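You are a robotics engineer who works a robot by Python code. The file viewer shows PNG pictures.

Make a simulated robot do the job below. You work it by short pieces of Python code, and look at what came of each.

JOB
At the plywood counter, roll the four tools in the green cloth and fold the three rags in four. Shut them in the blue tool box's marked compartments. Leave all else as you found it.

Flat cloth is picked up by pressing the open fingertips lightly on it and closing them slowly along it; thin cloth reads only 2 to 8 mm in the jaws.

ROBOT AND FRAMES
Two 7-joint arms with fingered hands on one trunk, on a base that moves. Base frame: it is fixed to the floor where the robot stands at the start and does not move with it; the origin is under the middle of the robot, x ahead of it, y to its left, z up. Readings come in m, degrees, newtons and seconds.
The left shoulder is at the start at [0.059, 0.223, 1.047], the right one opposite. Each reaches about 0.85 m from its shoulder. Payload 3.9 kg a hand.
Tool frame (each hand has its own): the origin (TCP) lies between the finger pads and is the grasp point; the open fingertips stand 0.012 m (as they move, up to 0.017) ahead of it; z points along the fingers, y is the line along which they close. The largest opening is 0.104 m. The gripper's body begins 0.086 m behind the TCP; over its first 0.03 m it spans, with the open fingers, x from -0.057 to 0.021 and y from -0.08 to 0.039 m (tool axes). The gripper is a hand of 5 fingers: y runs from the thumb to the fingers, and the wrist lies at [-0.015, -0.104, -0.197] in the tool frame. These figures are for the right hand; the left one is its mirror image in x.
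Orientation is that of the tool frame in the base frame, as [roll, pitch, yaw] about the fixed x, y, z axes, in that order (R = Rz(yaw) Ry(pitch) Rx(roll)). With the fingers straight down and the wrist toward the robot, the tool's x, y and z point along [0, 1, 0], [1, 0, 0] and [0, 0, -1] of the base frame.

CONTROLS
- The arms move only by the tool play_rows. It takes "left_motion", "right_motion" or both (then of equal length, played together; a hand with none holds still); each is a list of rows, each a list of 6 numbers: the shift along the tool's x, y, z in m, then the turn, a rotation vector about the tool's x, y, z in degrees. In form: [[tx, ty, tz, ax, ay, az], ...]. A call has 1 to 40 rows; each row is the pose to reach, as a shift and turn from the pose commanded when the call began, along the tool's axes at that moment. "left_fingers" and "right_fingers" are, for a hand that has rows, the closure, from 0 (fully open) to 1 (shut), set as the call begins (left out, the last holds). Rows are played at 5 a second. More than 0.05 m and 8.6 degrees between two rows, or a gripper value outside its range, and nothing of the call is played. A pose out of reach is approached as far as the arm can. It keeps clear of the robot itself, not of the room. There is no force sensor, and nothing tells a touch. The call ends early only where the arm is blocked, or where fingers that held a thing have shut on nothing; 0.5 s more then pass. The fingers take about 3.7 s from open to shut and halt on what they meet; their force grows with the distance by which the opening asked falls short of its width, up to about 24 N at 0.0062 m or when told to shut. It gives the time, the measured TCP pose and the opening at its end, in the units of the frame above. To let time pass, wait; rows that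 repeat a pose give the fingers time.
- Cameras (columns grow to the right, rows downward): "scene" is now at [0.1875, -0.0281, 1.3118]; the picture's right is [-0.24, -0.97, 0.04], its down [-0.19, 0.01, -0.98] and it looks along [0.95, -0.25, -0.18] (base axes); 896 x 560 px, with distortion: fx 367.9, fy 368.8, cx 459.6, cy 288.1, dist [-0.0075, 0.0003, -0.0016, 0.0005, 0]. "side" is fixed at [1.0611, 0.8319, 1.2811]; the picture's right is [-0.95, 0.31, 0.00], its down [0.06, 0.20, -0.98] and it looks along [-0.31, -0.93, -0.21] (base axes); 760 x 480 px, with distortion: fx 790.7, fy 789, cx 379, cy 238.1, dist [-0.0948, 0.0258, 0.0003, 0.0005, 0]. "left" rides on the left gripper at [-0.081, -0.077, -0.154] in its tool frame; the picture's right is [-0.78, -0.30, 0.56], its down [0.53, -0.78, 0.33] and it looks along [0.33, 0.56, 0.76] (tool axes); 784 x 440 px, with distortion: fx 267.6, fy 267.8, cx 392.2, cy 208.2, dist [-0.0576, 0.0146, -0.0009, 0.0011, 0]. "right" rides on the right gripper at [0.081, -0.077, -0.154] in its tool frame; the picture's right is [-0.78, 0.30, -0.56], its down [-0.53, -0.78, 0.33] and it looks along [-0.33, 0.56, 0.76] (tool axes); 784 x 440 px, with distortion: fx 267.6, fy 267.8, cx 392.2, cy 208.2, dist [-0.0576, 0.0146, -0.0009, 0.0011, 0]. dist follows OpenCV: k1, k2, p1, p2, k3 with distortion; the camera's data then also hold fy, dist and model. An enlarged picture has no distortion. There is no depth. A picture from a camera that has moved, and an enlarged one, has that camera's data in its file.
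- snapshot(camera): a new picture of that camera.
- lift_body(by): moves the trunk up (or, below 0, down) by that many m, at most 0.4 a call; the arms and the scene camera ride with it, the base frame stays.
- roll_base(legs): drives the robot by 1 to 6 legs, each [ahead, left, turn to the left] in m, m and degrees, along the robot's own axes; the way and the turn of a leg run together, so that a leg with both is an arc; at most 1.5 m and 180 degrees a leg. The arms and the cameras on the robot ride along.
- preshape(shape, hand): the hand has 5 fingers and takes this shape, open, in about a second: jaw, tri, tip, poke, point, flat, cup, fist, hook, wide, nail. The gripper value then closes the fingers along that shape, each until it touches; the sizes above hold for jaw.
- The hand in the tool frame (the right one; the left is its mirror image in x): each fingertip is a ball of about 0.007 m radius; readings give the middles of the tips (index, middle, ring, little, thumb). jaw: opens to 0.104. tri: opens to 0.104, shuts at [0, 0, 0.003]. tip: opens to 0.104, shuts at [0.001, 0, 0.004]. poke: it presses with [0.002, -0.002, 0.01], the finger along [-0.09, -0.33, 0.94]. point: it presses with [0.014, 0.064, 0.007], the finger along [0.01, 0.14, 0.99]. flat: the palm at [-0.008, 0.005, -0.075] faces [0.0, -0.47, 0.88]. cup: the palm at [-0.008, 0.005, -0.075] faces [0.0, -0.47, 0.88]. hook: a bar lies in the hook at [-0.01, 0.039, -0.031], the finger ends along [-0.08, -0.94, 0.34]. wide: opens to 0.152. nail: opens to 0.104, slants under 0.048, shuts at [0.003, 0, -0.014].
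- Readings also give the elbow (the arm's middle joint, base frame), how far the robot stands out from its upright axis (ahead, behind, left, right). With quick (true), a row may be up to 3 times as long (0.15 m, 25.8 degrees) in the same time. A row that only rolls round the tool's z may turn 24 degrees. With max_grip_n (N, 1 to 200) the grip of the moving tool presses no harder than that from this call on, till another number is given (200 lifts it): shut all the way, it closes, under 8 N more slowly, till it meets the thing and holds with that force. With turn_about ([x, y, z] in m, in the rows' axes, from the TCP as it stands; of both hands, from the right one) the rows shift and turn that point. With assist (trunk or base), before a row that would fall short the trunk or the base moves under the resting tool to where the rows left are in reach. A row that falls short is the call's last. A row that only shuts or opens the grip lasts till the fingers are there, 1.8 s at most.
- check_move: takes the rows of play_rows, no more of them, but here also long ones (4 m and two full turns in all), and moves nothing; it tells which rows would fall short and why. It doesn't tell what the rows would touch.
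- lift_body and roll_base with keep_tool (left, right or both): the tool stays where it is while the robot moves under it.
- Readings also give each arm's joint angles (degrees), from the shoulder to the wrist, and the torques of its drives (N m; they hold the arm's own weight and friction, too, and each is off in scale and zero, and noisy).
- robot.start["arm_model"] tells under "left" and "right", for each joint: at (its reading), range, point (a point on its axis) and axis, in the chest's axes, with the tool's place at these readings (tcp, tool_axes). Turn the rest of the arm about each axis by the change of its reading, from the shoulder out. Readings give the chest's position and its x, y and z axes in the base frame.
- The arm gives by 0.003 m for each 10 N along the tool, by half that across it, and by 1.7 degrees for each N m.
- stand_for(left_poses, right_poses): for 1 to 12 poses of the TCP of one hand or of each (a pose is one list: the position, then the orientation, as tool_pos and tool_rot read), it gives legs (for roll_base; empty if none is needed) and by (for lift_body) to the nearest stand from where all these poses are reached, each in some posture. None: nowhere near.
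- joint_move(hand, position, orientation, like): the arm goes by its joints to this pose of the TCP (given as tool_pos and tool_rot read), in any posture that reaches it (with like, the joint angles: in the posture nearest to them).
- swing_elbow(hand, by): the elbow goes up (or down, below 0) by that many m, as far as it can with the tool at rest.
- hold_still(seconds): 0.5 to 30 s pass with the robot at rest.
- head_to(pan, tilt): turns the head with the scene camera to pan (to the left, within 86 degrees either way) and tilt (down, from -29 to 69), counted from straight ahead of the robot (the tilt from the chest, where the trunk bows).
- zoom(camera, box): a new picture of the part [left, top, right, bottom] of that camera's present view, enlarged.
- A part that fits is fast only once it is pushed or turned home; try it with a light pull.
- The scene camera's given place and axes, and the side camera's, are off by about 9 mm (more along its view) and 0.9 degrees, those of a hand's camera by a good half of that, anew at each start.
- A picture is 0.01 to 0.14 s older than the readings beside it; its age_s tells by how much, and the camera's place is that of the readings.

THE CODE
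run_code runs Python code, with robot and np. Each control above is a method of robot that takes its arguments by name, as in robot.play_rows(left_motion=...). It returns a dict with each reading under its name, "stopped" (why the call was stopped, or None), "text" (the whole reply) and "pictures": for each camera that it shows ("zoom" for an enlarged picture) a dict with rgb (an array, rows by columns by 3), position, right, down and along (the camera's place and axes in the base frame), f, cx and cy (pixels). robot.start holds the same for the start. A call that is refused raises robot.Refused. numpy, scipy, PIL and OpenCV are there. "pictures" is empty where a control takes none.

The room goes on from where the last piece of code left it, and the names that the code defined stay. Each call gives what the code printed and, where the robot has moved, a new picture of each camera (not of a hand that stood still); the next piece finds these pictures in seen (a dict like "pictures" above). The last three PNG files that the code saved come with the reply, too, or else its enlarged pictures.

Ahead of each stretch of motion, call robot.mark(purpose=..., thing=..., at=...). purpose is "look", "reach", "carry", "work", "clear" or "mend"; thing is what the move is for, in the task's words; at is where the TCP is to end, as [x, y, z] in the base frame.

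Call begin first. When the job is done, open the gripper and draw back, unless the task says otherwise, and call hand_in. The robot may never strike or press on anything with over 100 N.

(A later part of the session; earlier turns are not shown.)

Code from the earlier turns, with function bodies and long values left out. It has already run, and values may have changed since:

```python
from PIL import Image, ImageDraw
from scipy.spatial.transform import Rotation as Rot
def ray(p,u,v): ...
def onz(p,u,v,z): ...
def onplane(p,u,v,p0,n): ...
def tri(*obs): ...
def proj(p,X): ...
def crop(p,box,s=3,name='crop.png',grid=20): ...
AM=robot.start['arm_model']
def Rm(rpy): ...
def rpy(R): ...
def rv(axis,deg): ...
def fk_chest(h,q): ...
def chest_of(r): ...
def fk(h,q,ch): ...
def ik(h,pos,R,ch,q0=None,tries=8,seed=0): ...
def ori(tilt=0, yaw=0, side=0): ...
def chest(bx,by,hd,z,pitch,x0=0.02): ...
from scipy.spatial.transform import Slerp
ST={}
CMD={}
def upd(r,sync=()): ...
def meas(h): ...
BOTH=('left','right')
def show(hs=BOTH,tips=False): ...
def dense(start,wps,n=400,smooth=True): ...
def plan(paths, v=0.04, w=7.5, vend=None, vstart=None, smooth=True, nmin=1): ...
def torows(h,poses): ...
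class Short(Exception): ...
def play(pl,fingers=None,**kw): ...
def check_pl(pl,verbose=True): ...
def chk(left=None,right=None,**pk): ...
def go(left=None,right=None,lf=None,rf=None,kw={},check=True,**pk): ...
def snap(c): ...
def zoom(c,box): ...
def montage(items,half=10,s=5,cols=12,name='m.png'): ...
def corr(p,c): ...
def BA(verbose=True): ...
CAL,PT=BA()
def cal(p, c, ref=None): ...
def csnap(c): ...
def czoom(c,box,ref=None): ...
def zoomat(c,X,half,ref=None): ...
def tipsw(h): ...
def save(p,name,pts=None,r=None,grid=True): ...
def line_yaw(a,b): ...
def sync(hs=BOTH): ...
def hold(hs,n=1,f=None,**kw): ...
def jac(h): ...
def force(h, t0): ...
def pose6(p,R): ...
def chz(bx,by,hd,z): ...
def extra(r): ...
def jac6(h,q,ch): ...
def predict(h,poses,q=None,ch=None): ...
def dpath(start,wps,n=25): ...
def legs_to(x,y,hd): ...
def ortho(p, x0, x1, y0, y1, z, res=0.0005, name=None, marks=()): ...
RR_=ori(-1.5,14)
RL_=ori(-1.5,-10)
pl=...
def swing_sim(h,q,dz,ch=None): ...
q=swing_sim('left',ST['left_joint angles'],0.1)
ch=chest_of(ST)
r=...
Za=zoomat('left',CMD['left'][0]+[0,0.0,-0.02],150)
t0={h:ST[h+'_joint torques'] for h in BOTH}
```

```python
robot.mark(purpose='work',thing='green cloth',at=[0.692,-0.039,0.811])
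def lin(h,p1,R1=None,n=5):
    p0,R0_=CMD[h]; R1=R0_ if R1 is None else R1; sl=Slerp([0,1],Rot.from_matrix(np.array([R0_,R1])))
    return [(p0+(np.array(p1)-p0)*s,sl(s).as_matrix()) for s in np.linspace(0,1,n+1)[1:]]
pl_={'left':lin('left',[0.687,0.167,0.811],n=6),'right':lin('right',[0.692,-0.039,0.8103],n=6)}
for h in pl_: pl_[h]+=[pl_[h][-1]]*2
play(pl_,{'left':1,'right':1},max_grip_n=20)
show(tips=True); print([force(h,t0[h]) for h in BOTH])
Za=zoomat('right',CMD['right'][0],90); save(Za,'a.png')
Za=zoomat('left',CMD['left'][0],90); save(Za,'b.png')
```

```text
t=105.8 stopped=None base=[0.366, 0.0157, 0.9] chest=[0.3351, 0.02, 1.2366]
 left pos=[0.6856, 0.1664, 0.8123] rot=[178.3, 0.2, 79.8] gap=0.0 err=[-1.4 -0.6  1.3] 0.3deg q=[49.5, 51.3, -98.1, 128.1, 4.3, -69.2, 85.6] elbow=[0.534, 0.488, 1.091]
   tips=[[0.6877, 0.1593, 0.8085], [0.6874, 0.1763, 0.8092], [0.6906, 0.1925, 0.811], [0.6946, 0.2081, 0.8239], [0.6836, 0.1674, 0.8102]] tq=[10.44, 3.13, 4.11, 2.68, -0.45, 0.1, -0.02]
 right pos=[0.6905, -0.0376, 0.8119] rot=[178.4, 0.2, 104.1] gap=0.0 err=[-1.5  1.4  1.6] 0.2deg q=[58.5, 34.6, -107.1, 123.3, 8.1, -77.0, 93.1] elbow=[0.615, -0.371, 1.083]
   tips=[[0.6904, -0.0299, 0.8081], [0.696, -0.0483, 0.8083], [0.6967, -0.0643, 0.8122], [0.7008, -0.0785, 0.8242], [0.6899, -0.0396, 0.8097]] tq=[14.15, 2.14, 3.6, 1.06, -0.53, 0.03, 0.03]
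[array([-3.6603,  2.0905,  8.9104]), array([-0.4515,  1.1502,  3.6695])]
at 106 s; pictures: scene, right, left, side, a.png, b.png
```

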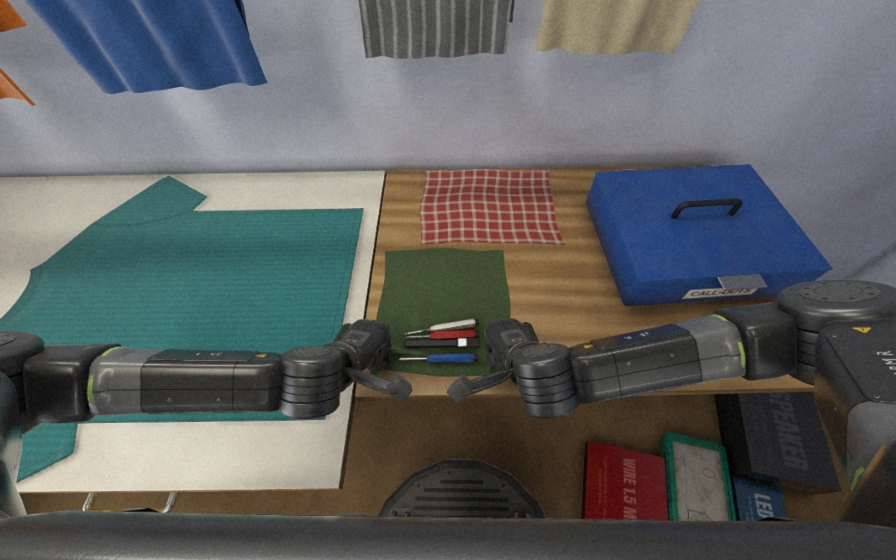

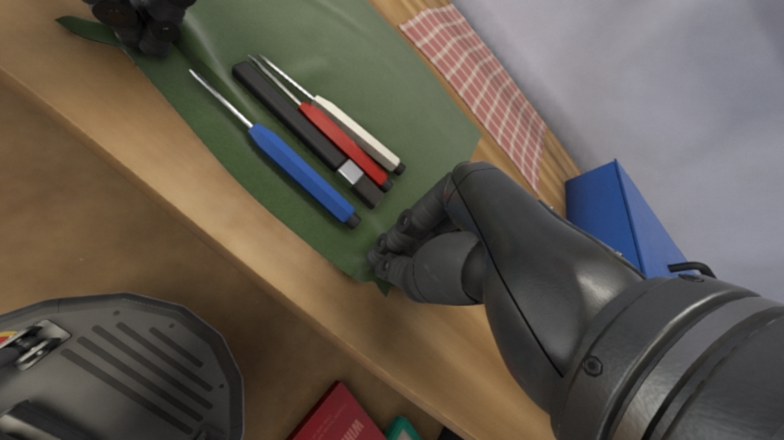

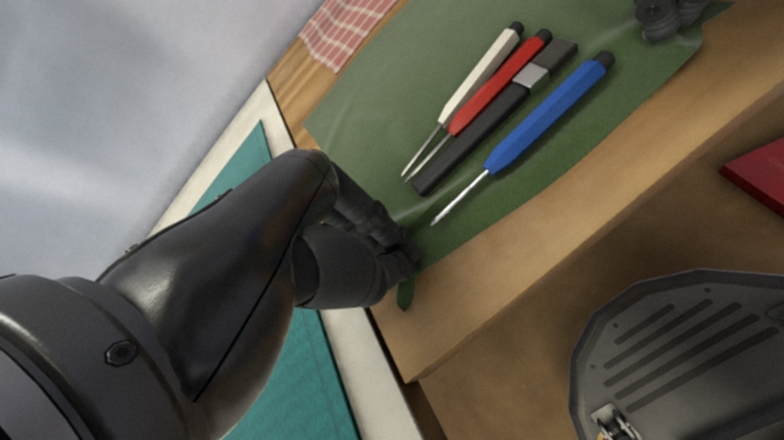

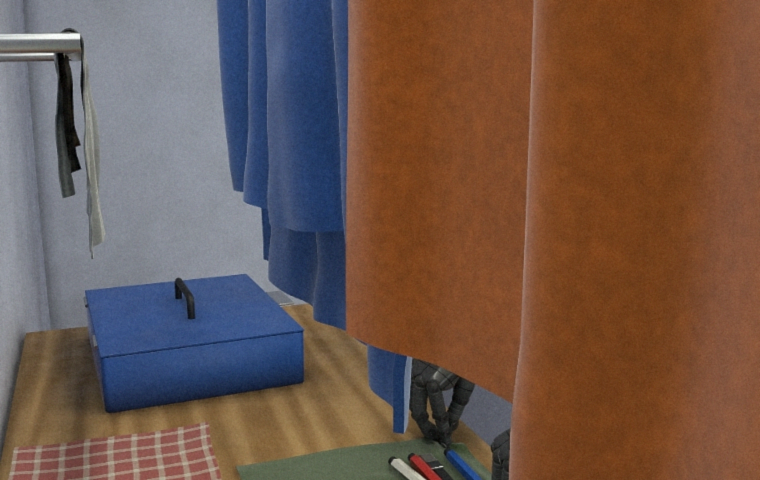

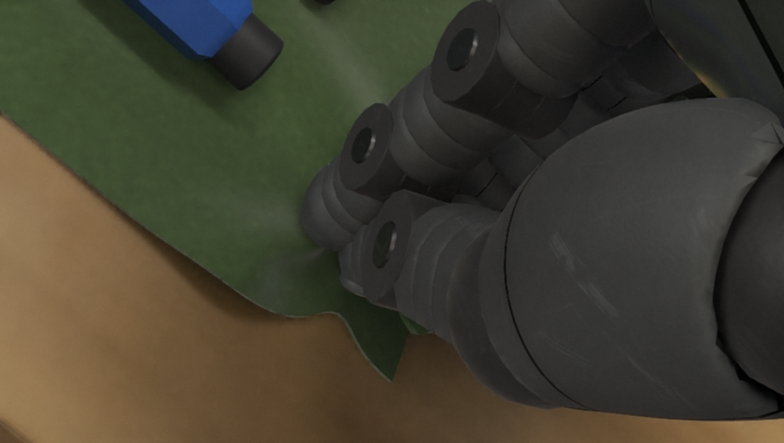

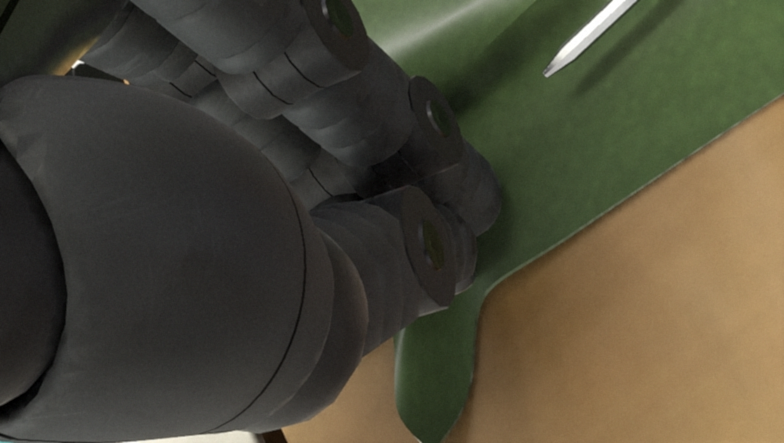

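```python
robot.mark(purpose='work',thing='green cloth',at=[0.705,-0.039,0.842])
go(left=[([0.70,0.167,0.842],RL_)],right=[([0.705,-0.039,0.842],RR_)],v=0.008,vstart=0.004,vend=0.006)
show(tips=True)
Za=zoomat('right',CMD['right'][0]+[0,0.02,-0.01],130); save(Za,'a.png')
Za=zoomat('left',CMD['left'][0]+[0,-0.02,-0.01],130); save(Za,'b.png')
```

```text
t=107.3 stopped=None base=[0.366, 0.0157, 0.9] chest=[0.3363, 0.0199, 1.2365]
 left pos=[0.6992, 0.1674, 0.8417] rot=[178.5, 0.1, 79.9] gap=0.0 err=[-0.8  0.4 -0.3] 0.1deg q=[53.1, 52.3, -95.6, 130.6, 10.3, -70.9, 82.8] elbow=[0.54, 0.492, 1.104]
   tips=[[0.7035, 0.1602, 0.8369], [0.7038, 0.1783, 0.8382], [0.7086, 0.1934, 0.8409], [0.7115, 0.2087, 0.8537], [0.6956, 0.169, 0.8384]] tq=[13.33, 3.25, 4.79, 3.83, -0.75, 0.15, 0.14]
 right pos=[0.705, -0.0377, 0.8428] rot=[178.5, 0.2, 104.0] gap=0.0 err=[0.  1.3 0.8] 0.2deg q=[62.7, 35.3, -105.0, 125.7, 13.7, -78.2, 91.2] elbow=[0.625, -0.374, 1.103]
   tips=[[0.7091, -0.0308, 0.838], [0.7118, -0.0472, 0.8386], [0.7155, -0.0644, 0.8427], [0.7199, -0.0784, 0.8548], [0.7029, -0.041, 0.8399]] tq=[16.05, 1.55, 4.33, 1.72, -0.87, 0.11, 0.09]
at 107 s; pictures: scene, right, left, side, a.png, b.png
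```

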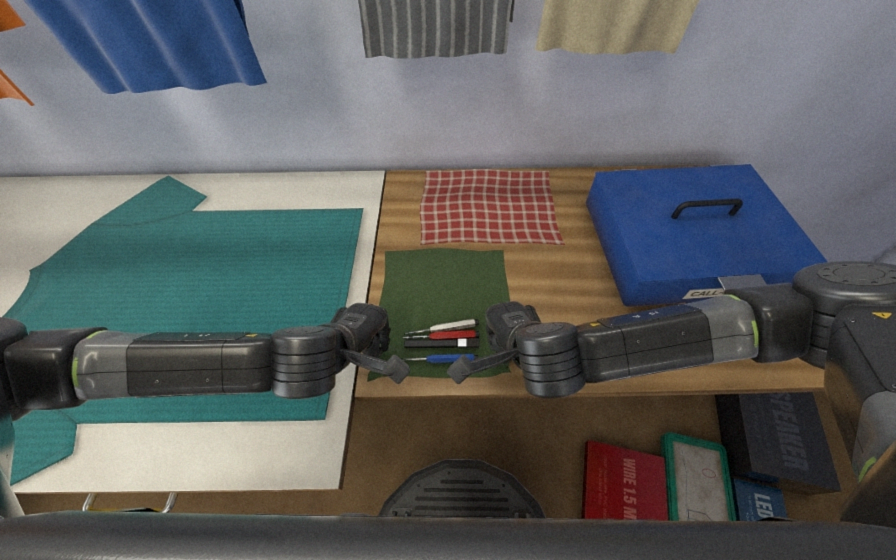

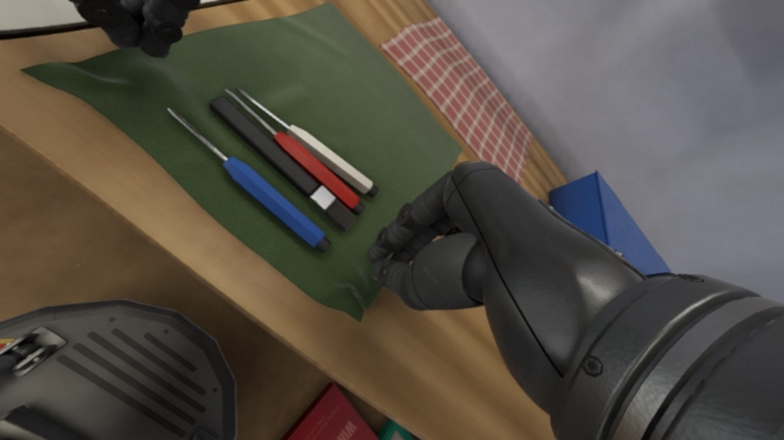

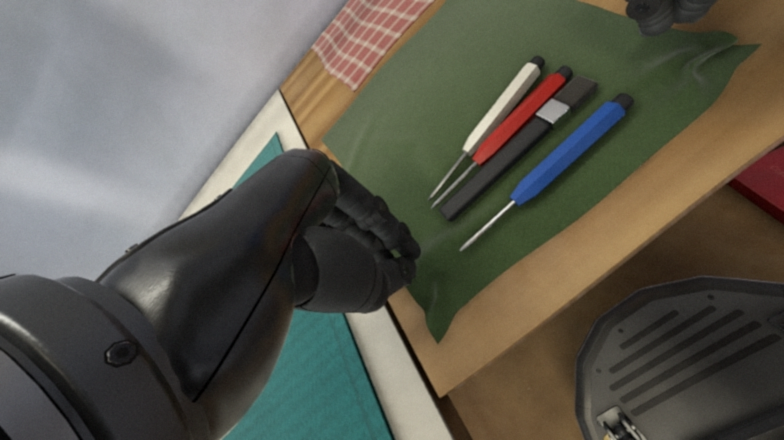

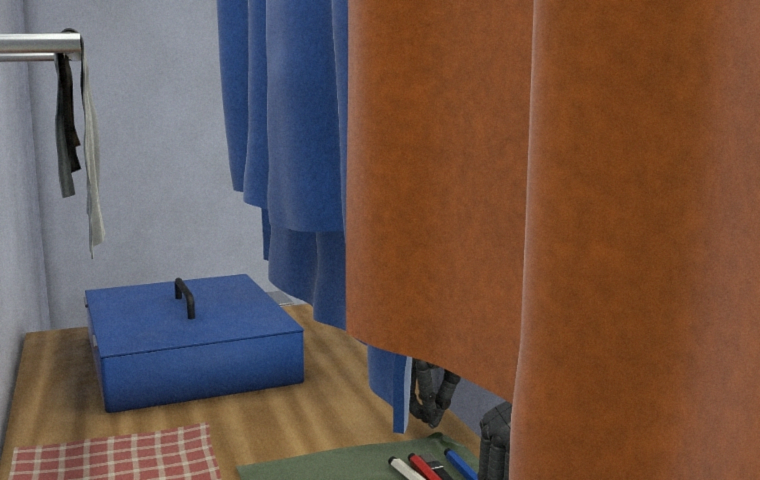

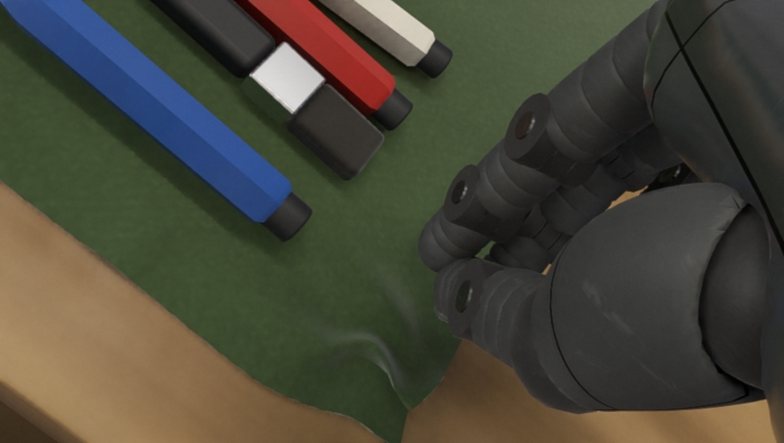

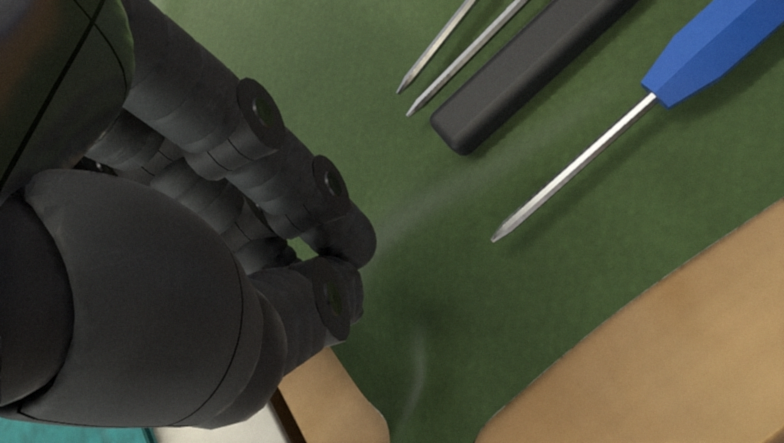

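```python
Lc,Rc=csnap('left'),csnap('right')
Za=czoom('right',[0,0,260,200]); save(Za,'a.png')
Zb=czoom('left',[560,0,784,160]); save(Zb,'b.png')
i1=ortho(Rc,0.61,0.86,-0.11,0.23,0.803); i2=ortho(Lc,0.61,0.86,-0.11,0.23,0.803)
im=Image.new('RGB',(i1.width*2,i1.height)); im.paste(i1,(0,0)); im.paste(i2,(i1.width,0)); im.save('c.png')
```

```text
at 107 s; pictures: a.png, b.png, c.png
```

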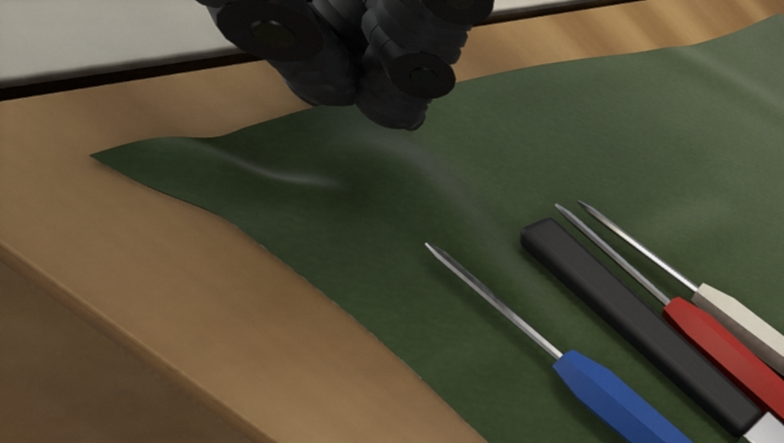

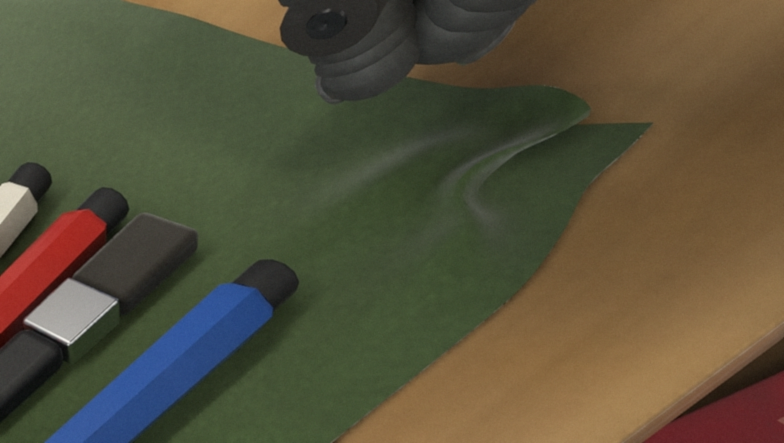

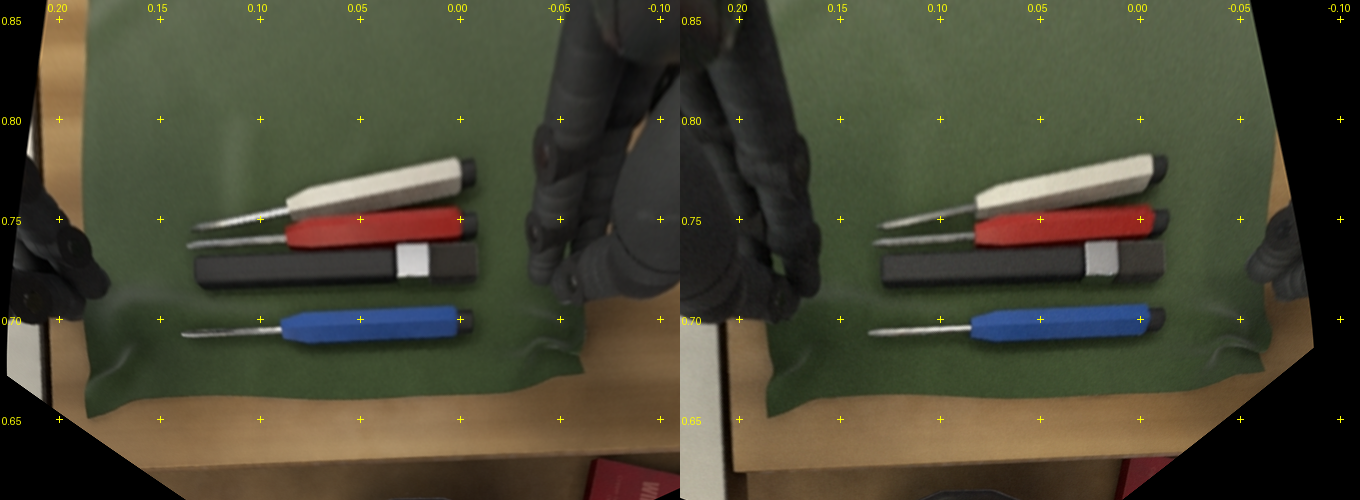

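```python
robot.mark(purpose='mend',thing='the four tools on the green cloth',at=[0.696,0.06,0.8133])
Rk=ori(-8,2)
go(left=[([0.69,0.24,0.86],RL_),([0.685,0.32,0.87],RL_)],right=[([0.675,0.0,0.842],ori(-5,6)),([0.668,0.06,0.835],Rk)],lf=0.52,rf=0.99,v=0.03)
go(right=[([0.669,0.06,0.8125],Rk)],v=0.008,vend=0.003)
show(('right',),True)
pl_={'right':[CMD['right']]*1+lin('right',[0.697,0.061,0.8133],ori(-4,2),n=10)}
play(pl_,{'right':0.54})
show(('right',),True)
Za=zoomat('right',CMD['right'][0]+[0.03,0.0,0],150); save(Za,'a.png')
Zb=czoom('side',[330,360,520,480]); save(Zb,'b.png')
```

```text
t=111.3 stopped=None base=[0.366, 0.0157, 0.9] chest=[0.3355, 0.0215, 1.237]
 right pos=[0.6688, 0.0609, 0.8126] rot=[172.2, 0.1, 91.9] gap=0.0 err=[-0.2  0.9  0.1] 0.2deg q=[50.9, 11.8, -105.8, 113.5, 2.1, -99.8, 105.1] elbow=[0.626, -0.248, 1.027]
   tips=[[0.6733, 0.0677, 0.8086], [0.6723, 0.0505, 0.8094], [0.6734, 0.0326, 0.8129], [0.6735, 0.018, 0.8249], [0.6652, 0.0597, 0.8106]] tq=[14.01, -2.85, 4.05, 2.24, -0.87, -0.08, 0.07]
t=117.3 stopped=None base=[0.366, 0.0157, 0.9] chest=[0.3357, 0.0215, 1.2363]
 right pos=[0.6958, 0.062, 0.8139] rot=[175.8, 0.1, 91.7] gap=0.0488 err=[-1.2  1.   0.6] 0.4deg q=[53.4, 12.8, -102.0, 110.5, 8.8, -94.9, 101.9] elbow=[0.635, -0.2531, 1.038]
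   tips=[[0.7271, 0.0683, 0.8125], [0.7277, 0.0511, 0.8127], [0.728, 0.0352, 0.8174], [0.7292, 0.0211, 0.8287], [0.6631, 0.0602, 0.8087]] tq=[14.28, -2.76, 3.84, 2.09, -0.62, 0.02, 0.04]
at 117 s; pictures: scene, right, left, side, a.png, b.png
```

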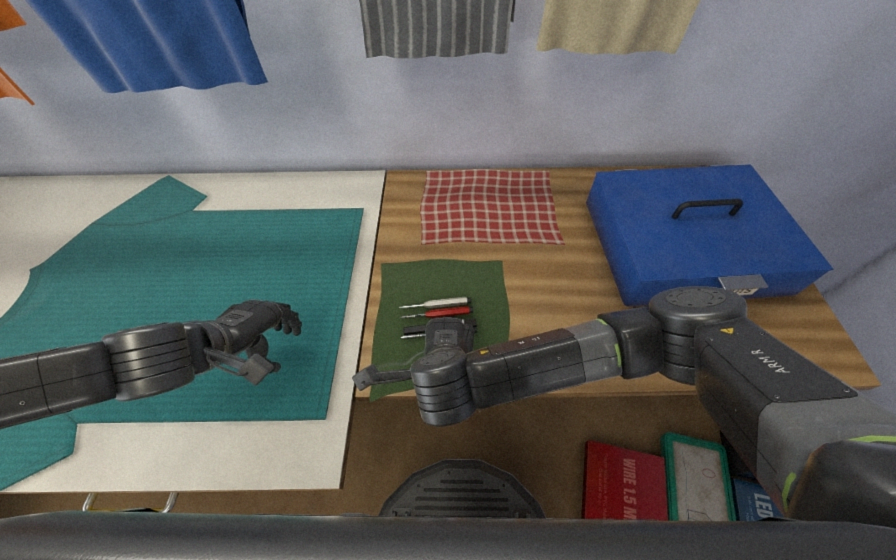

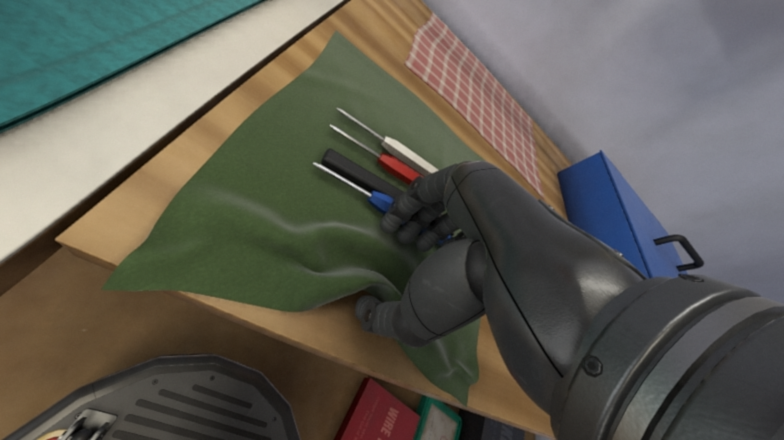

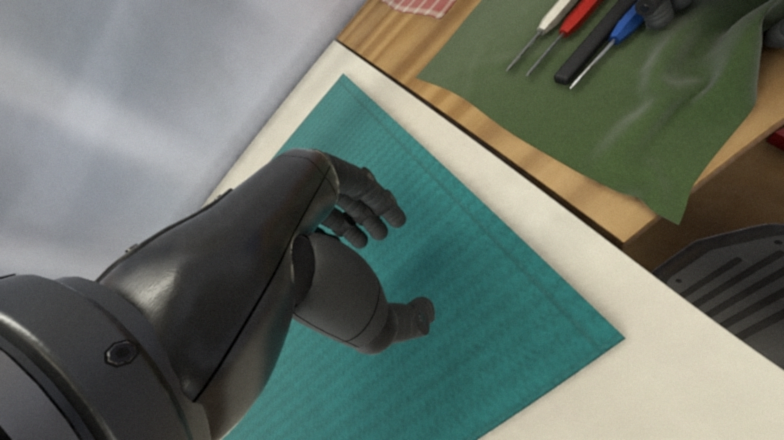

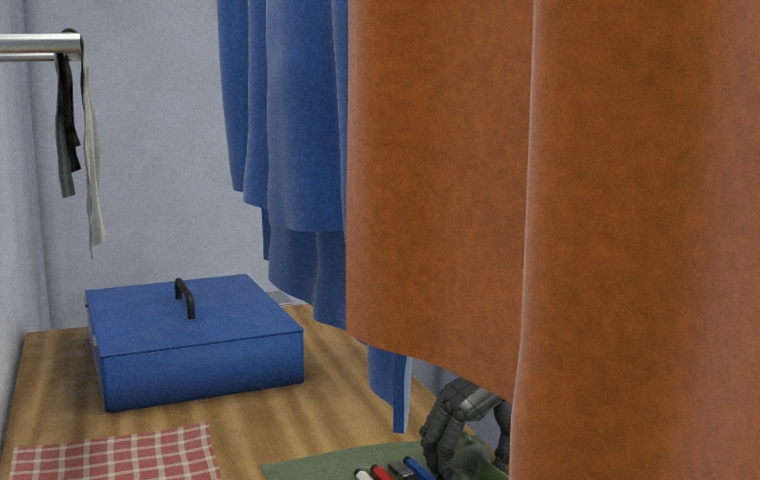

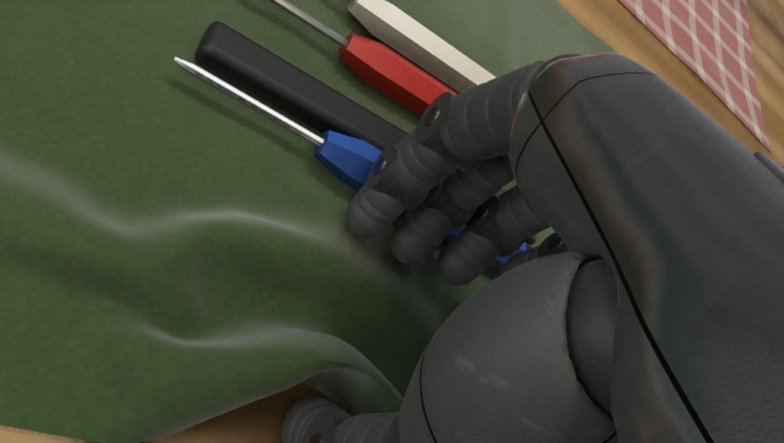

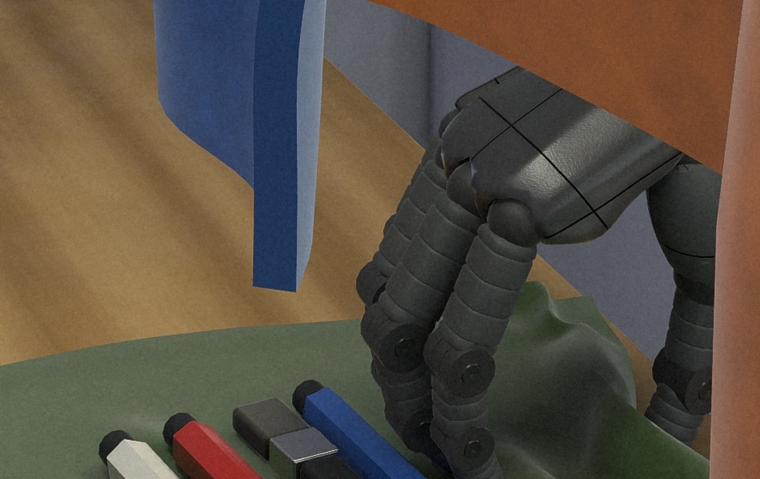

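```python
Lc,Rc,Sc=csnap('left'),csnap('right'),csnap('scene')
Za=czoom('right',[230,200,490,410]); save(Za,'a.png',tipsw('right'))
Zb=czoom('left',[600,0,784,230]); save(Zb,'b.png',tipsw('right'))
Zs=zoomat('scene',[0.76,0.06,0.80],140)
i1=ortho(Rc,0.58,0.96,-0.11,0.23,0.803); i2=ortho(Zs,0.58,0.96,-0.11,0.23,0.803)
im=Image.new('RGB',(i1.width*2,i1.height)); im.paste(i1,(0,0)); im.paste(i2,(i1.width,0)); im.save('c.png')
print(Za['rgb'].shape,Zb['rgb'].shape)
```

```text
(443, 784, 3) (443, 784, 3)
at 117 s; pictures: a.png, b.png, c.png
```

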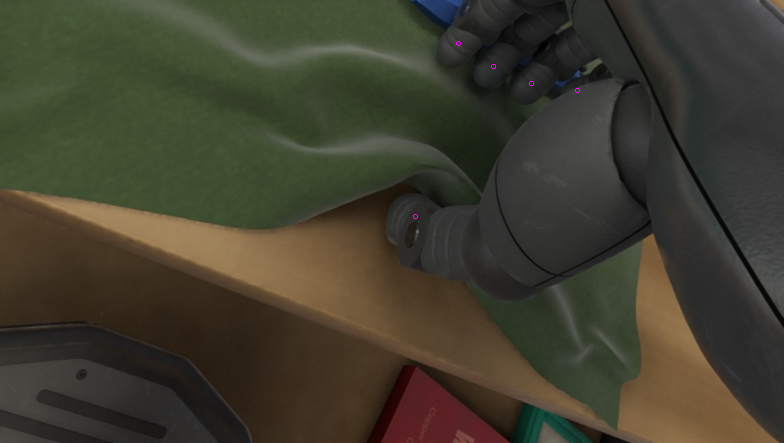

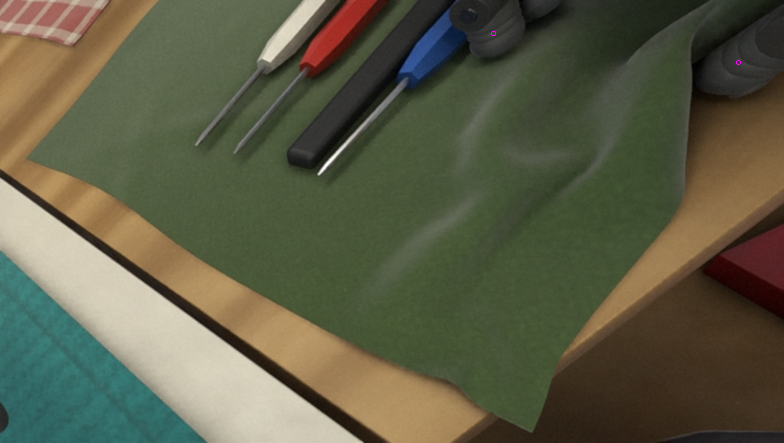

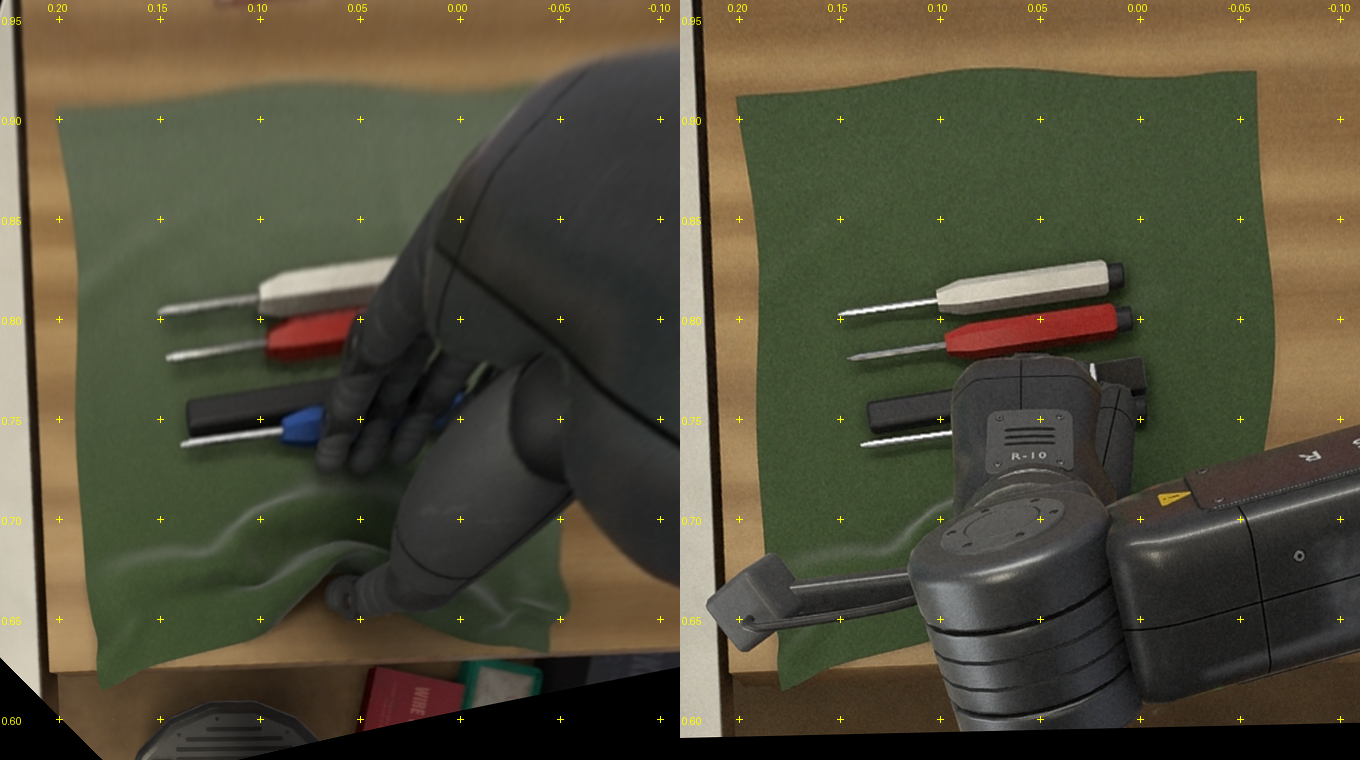

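```python
print('hem apex',tri((Za,412,174),(Zb,693,42)),'crest',tri((Za,400,143),(Zb,660,32)))
def tcp_for_thumb(T,R,g): return np.array(T)-R@np.array([0,-(g/2+0.007),0.0025])
def tcp_for_fing(F,R,g): return np.array(F)-R@np.array([-0.002,(g/2+0.007),0.0036])
rows=[]
for s in np.linspace(0,1,7)[1:]:
    R_=ori(-4-20*min(1,s*1.3),2); g=max(0.02,0.049-0.028*(s*1.2))
    rows.append((tcp_for_thumb([0.663+0.009*s,0.058,0.8087+0.002*s],R_,g),R_))
print([np.round(p+R_@[0,0.017,0.0036],4) for p,R_ in rows[-1:]])
assert check_pl({'right':rows})
robot.mark(purpose='work',thing='green cloth',at=[float(x) for x in rows[-1][0]])
play({'right':rows},{'right':0.81},max_grip_n=20)
show(('right',),True)
Za=czoom('right',[230,180,490,390]); save(Za,'a.png',tipsw('right'))
Zb=czoom('left',[600,0,784,130]); save(Zb,'b.png',tipsw('right'))
```

```text
hem apex (array([0.6685, 0.0744, 0.8265]), [0.0016, 0.0016]) crest (array([0.6702, 0.0864, 0.8393]), [0.003, 0.003])
[array([0.7035, 0.0591, 0.8235])]
check 6 rows: every row is in reach
t=119.8 stopped=None base=[0.366, 0.0157, 0.9] chest=[0.3354, 0.0215, 1.2369]
 right pos=[0.6861, 0.0593, 0.8195] rot=[156.1, 0.0, 91.8] gap=0.02 err=[-0.4  0.8 -0.4] 0.2deg q=[47.2, 11.0, -110.8, 110.7, -18.1, -103.8, 106.3] elbow=[0.611, -0.245, 1.009]
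   tips=[[0.7021, 0.0659, 0.822], [0.7036, 0.0486, 0.823], [0.7025, 0.0328, 0.8268], [0.7004, 0.0166, 0.8385], [0.6706, 0.0586, 0.8091]] tq=[13.89, -2.14, 3.67, 2.56, -1.06, -0.09, 0.07]
at 120 s; pictures: scene, right, side, a.png, b.png
```

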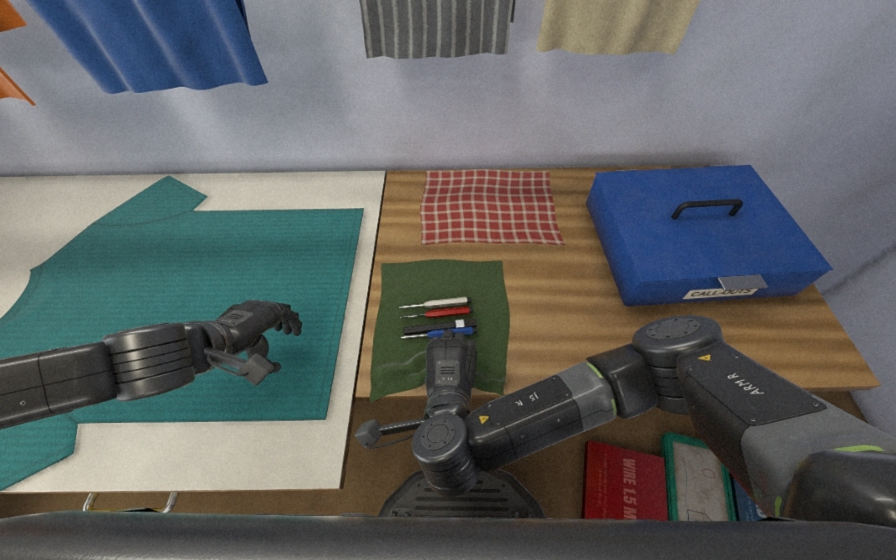

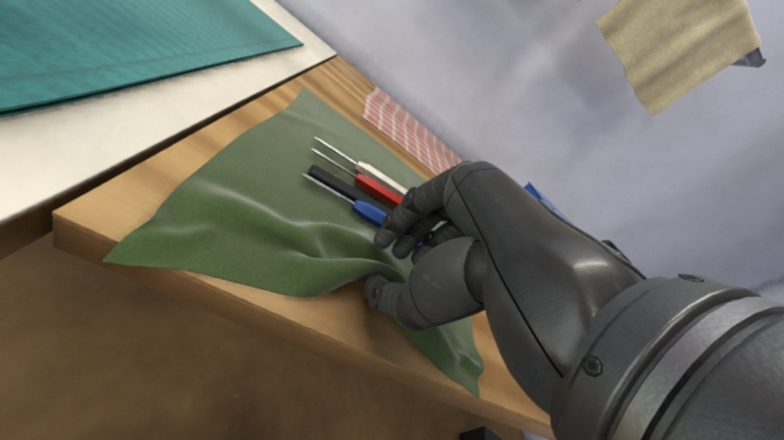

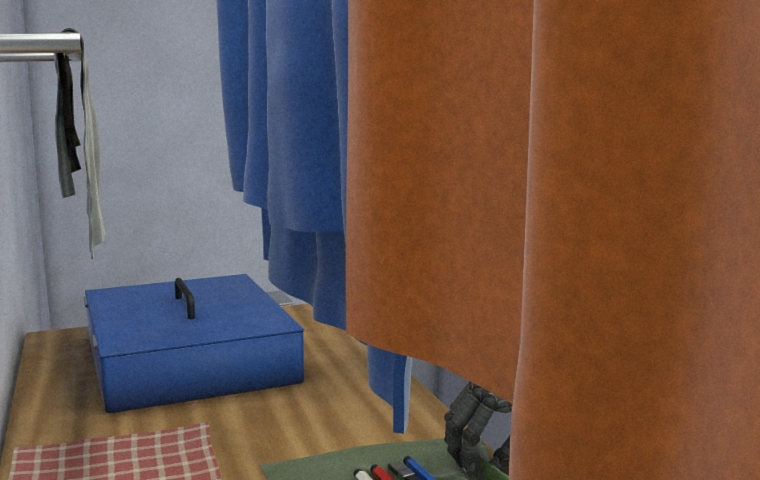

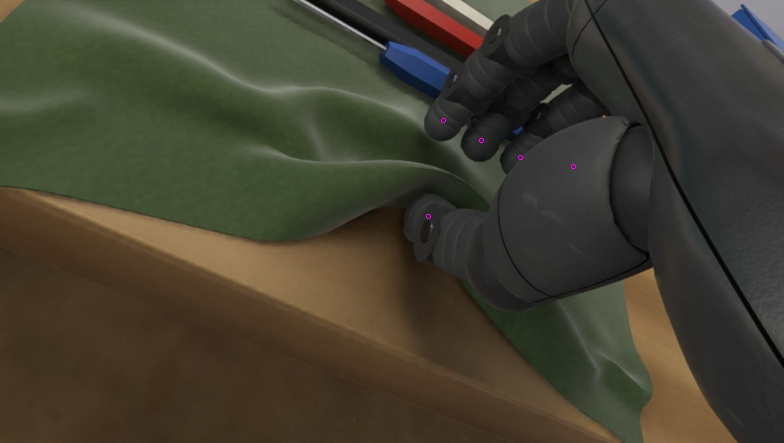

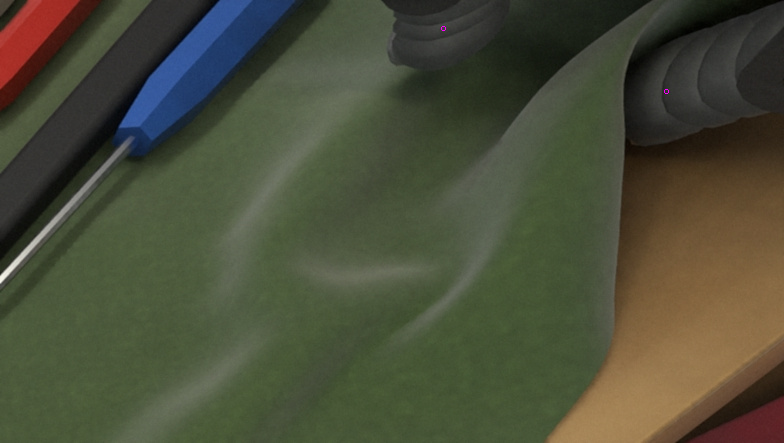

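```python
p,R_=CMD['right']
play({'right':lin('right',p+[0.001,0,-0.003],n=5)+[(p+[0.001,0,-0.003],R_)]},{'right':1.0},max_grip_n=20)
show(('right',),True)
go(right=[([0.70,0.06,0.86],ori(-12,2))],v=0.012,vstart=0.005)
show(('right',),True)
Za=czoom('right',[230,160,490,370]); save(Za,'a.png')
```

```text
t=121.8 stopped=None base=[0.366, 0.0157, 0.9] chest=[0.3354, 0.0215, 1.2366]
 right pos=[0.6872, 0.0589, 0.817] rot=[156.1, 0.0, 91.8] gap=0.0 err=[-0.3  0.4  0.1] 0.2deg q=[41.7, 12.8, -105.5, 110.3, -23.1, -101.4, 100.7] elbow=[0.589, -0.255, 0.99]
   tips=[[0.6927, 0.0632, 0.8149], [0.6933, 0.0478, 0.8134], [0.6877, 0.0312, 0.8155], [0.6859, 0.0172, 0.8282], [0.6843, 0.0572, 0.8112]] tq=[12.38, -2.47, 3.49, 2.81, -1.05, -0.02, 0.07]
t=123.2 stopped=None base=[0.366, 0.0157, 0.9] chest=[0.3356, 0.0215, 1.2366]
 right pos=[0.6992, 0.0607, 0.8606] rot=[168.2, -0.1, 91.8] gap=0.0 err=[-0.8  0.7  0.6] 0.3deg q=[45.4, 13.7, -93.0, 117.0, -4.7, -102.6, 91.2] elbow=[0.607, -0.259, 1.008]
   tips=[[0.7041, 0.065, 0.8574], [0.7056, 0.0504, 0.855], [0.6994, 0.033, 0.8592], [0.7004, 0.0191, 0.872], [0.695, 0.0569, 0.8548]] tq=[13.94, -2.75, 3.84, 2.62, -0.89, 0.09, 0.05]
at 124 s; pictures: scene, right, side, a.png
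```

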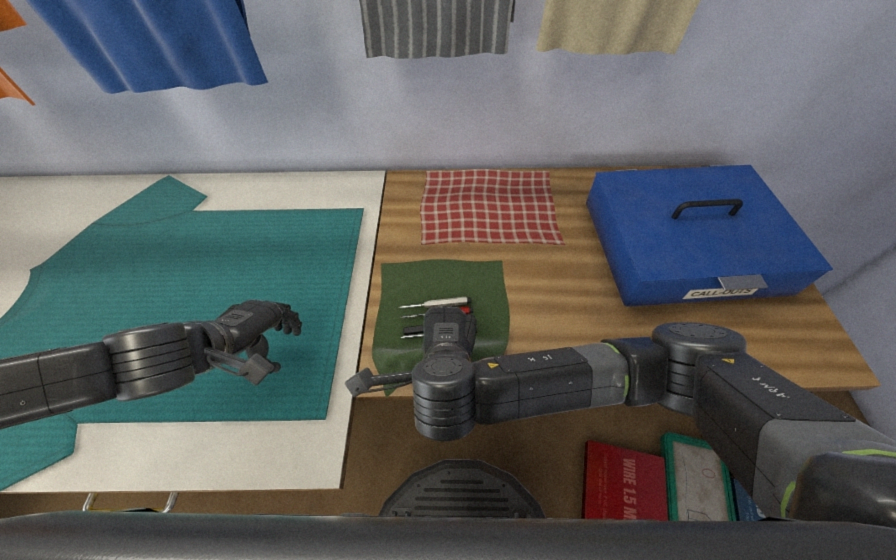

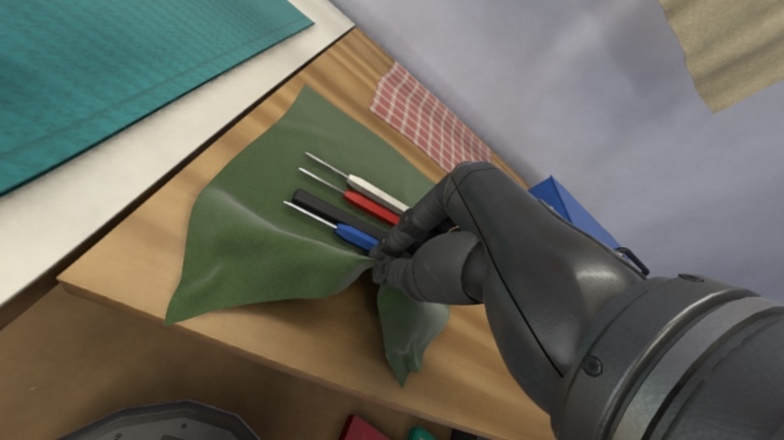

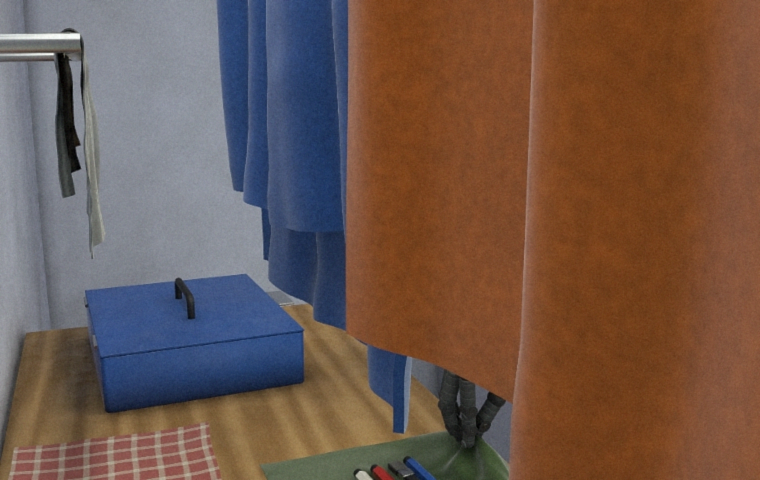

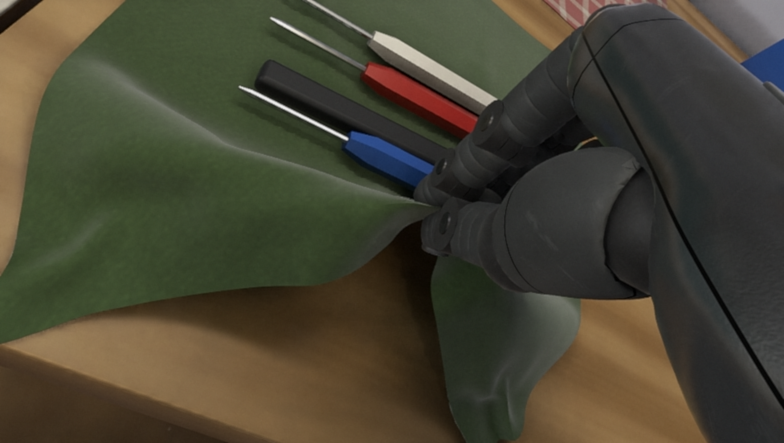

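```python
robot.mark(purpose='work',thing='green cloth',at=[0.838,0.066,0.828])
go(right=[([0.74,0.062,0.902],ori(0,4)),([0.795,0.064,0.89],ori(18,5)),([0.83,0.066,0.85],ori(32,6))],v=0.03,vstart=0.012,vend=0.012)
show(('right',),True)
Za=czoom('right',[150,110,490,400]); save(Za,'a.png')
Zb=czoom('left',[480,0,784,200]); save(Zb,'b.png')
```

```text
t=125.9 stopped=None base=[0.366, 0.0157, 0.9] chest=[0.3366, 0.0218, 1.2359]
 right pos=[0.8302, 0.0663, 0.8498] rot=[-147.8, -0.2, 95.9] gap=0.0 err=[ 0.2  0.3 -0.2] 0.3deg q=[58.6, 1.3, -66.7, 63.3, 48.3, -89.6, 49.0] elbow=[0.661, -0.189, 1.07]
   tips=[[0.8307, 0.0714, 0.8428], [0.8322, 0.0549, 0.842], [0.8317, 0.0386, 0.8492], [0.8423, 0.0257, 0.858], [0.8235, 0.0619, 0.8486]] tq=[23.74, -2.82, 3.86, 2.45, -0.23, 0.14, 0.1]
at 126 s; pictures: scene, right, side, a.png, b.png
```

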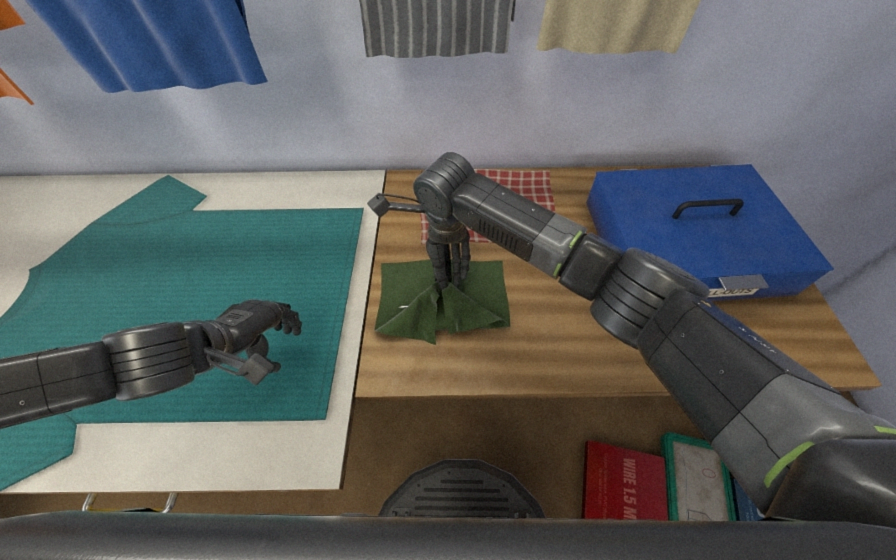

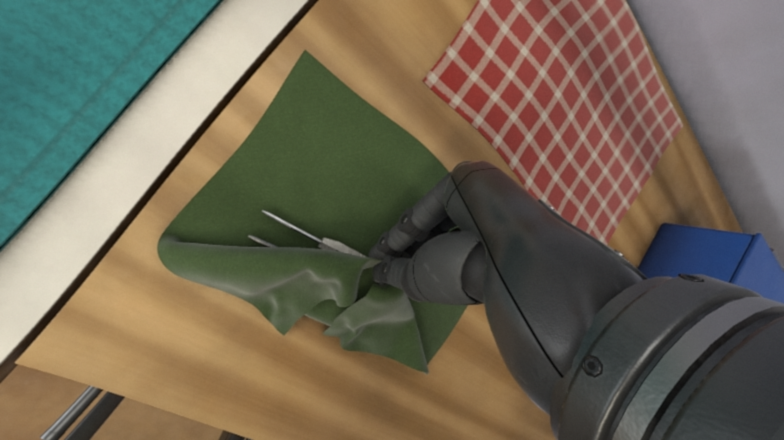

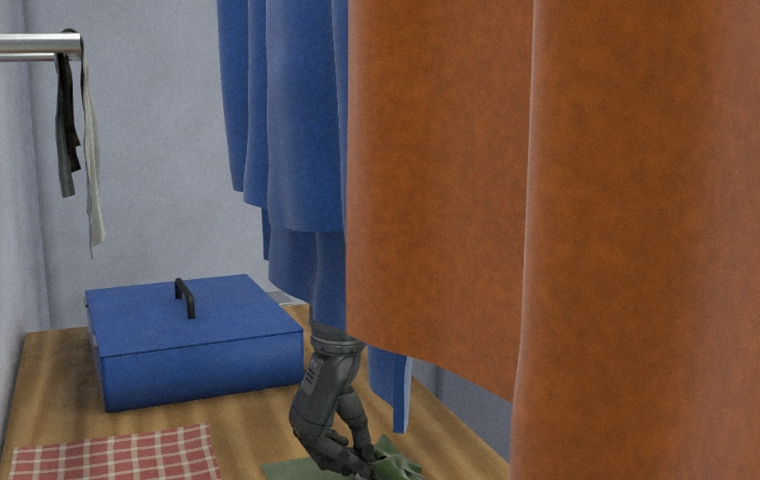

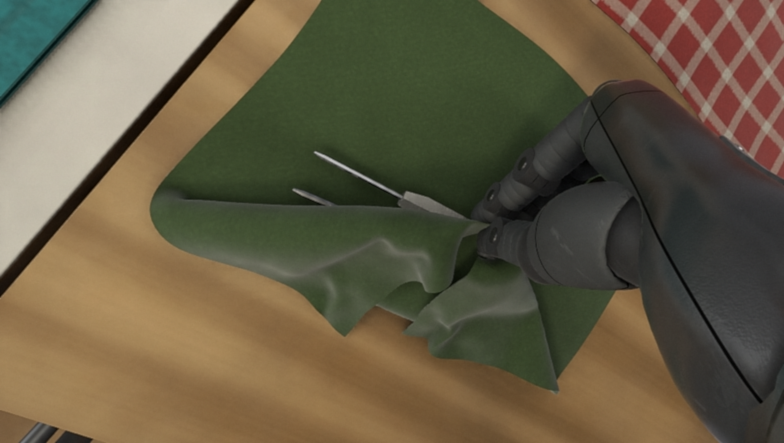

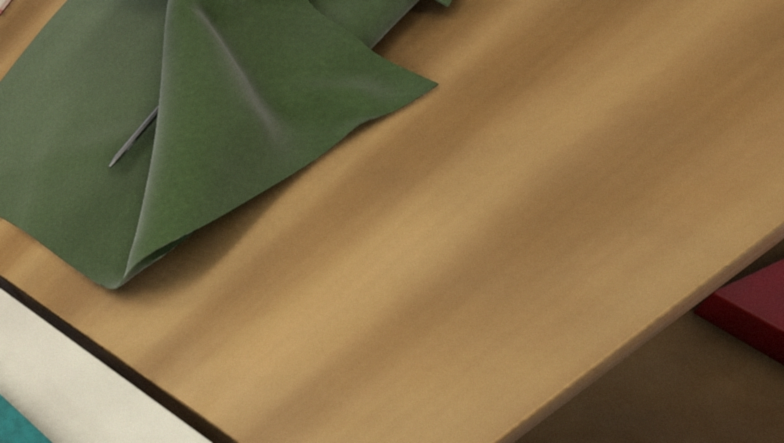

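```python
Zs=czoom('scene',[360,250,520,350]); save(Zs,'a.png')
Zr=czoom('right',[240,240,440,380]); save(Zr,'b.png')
Zl=czoom('left',[560,0,760,112]); save(Zl,'c.png')
print(tri((Za,346,336),(Zb,438,85)),tri((Za,404,335),(Zb,447,6)))
```

```text
(array([0.725 , 0.074 , 0.7999]), [0.0, 0.0]) (array([0.7441, 0.0492, 0.8049]), [0.0009, 0.0009])
at 126 s; pictures: a.png, b.png, c.png
```

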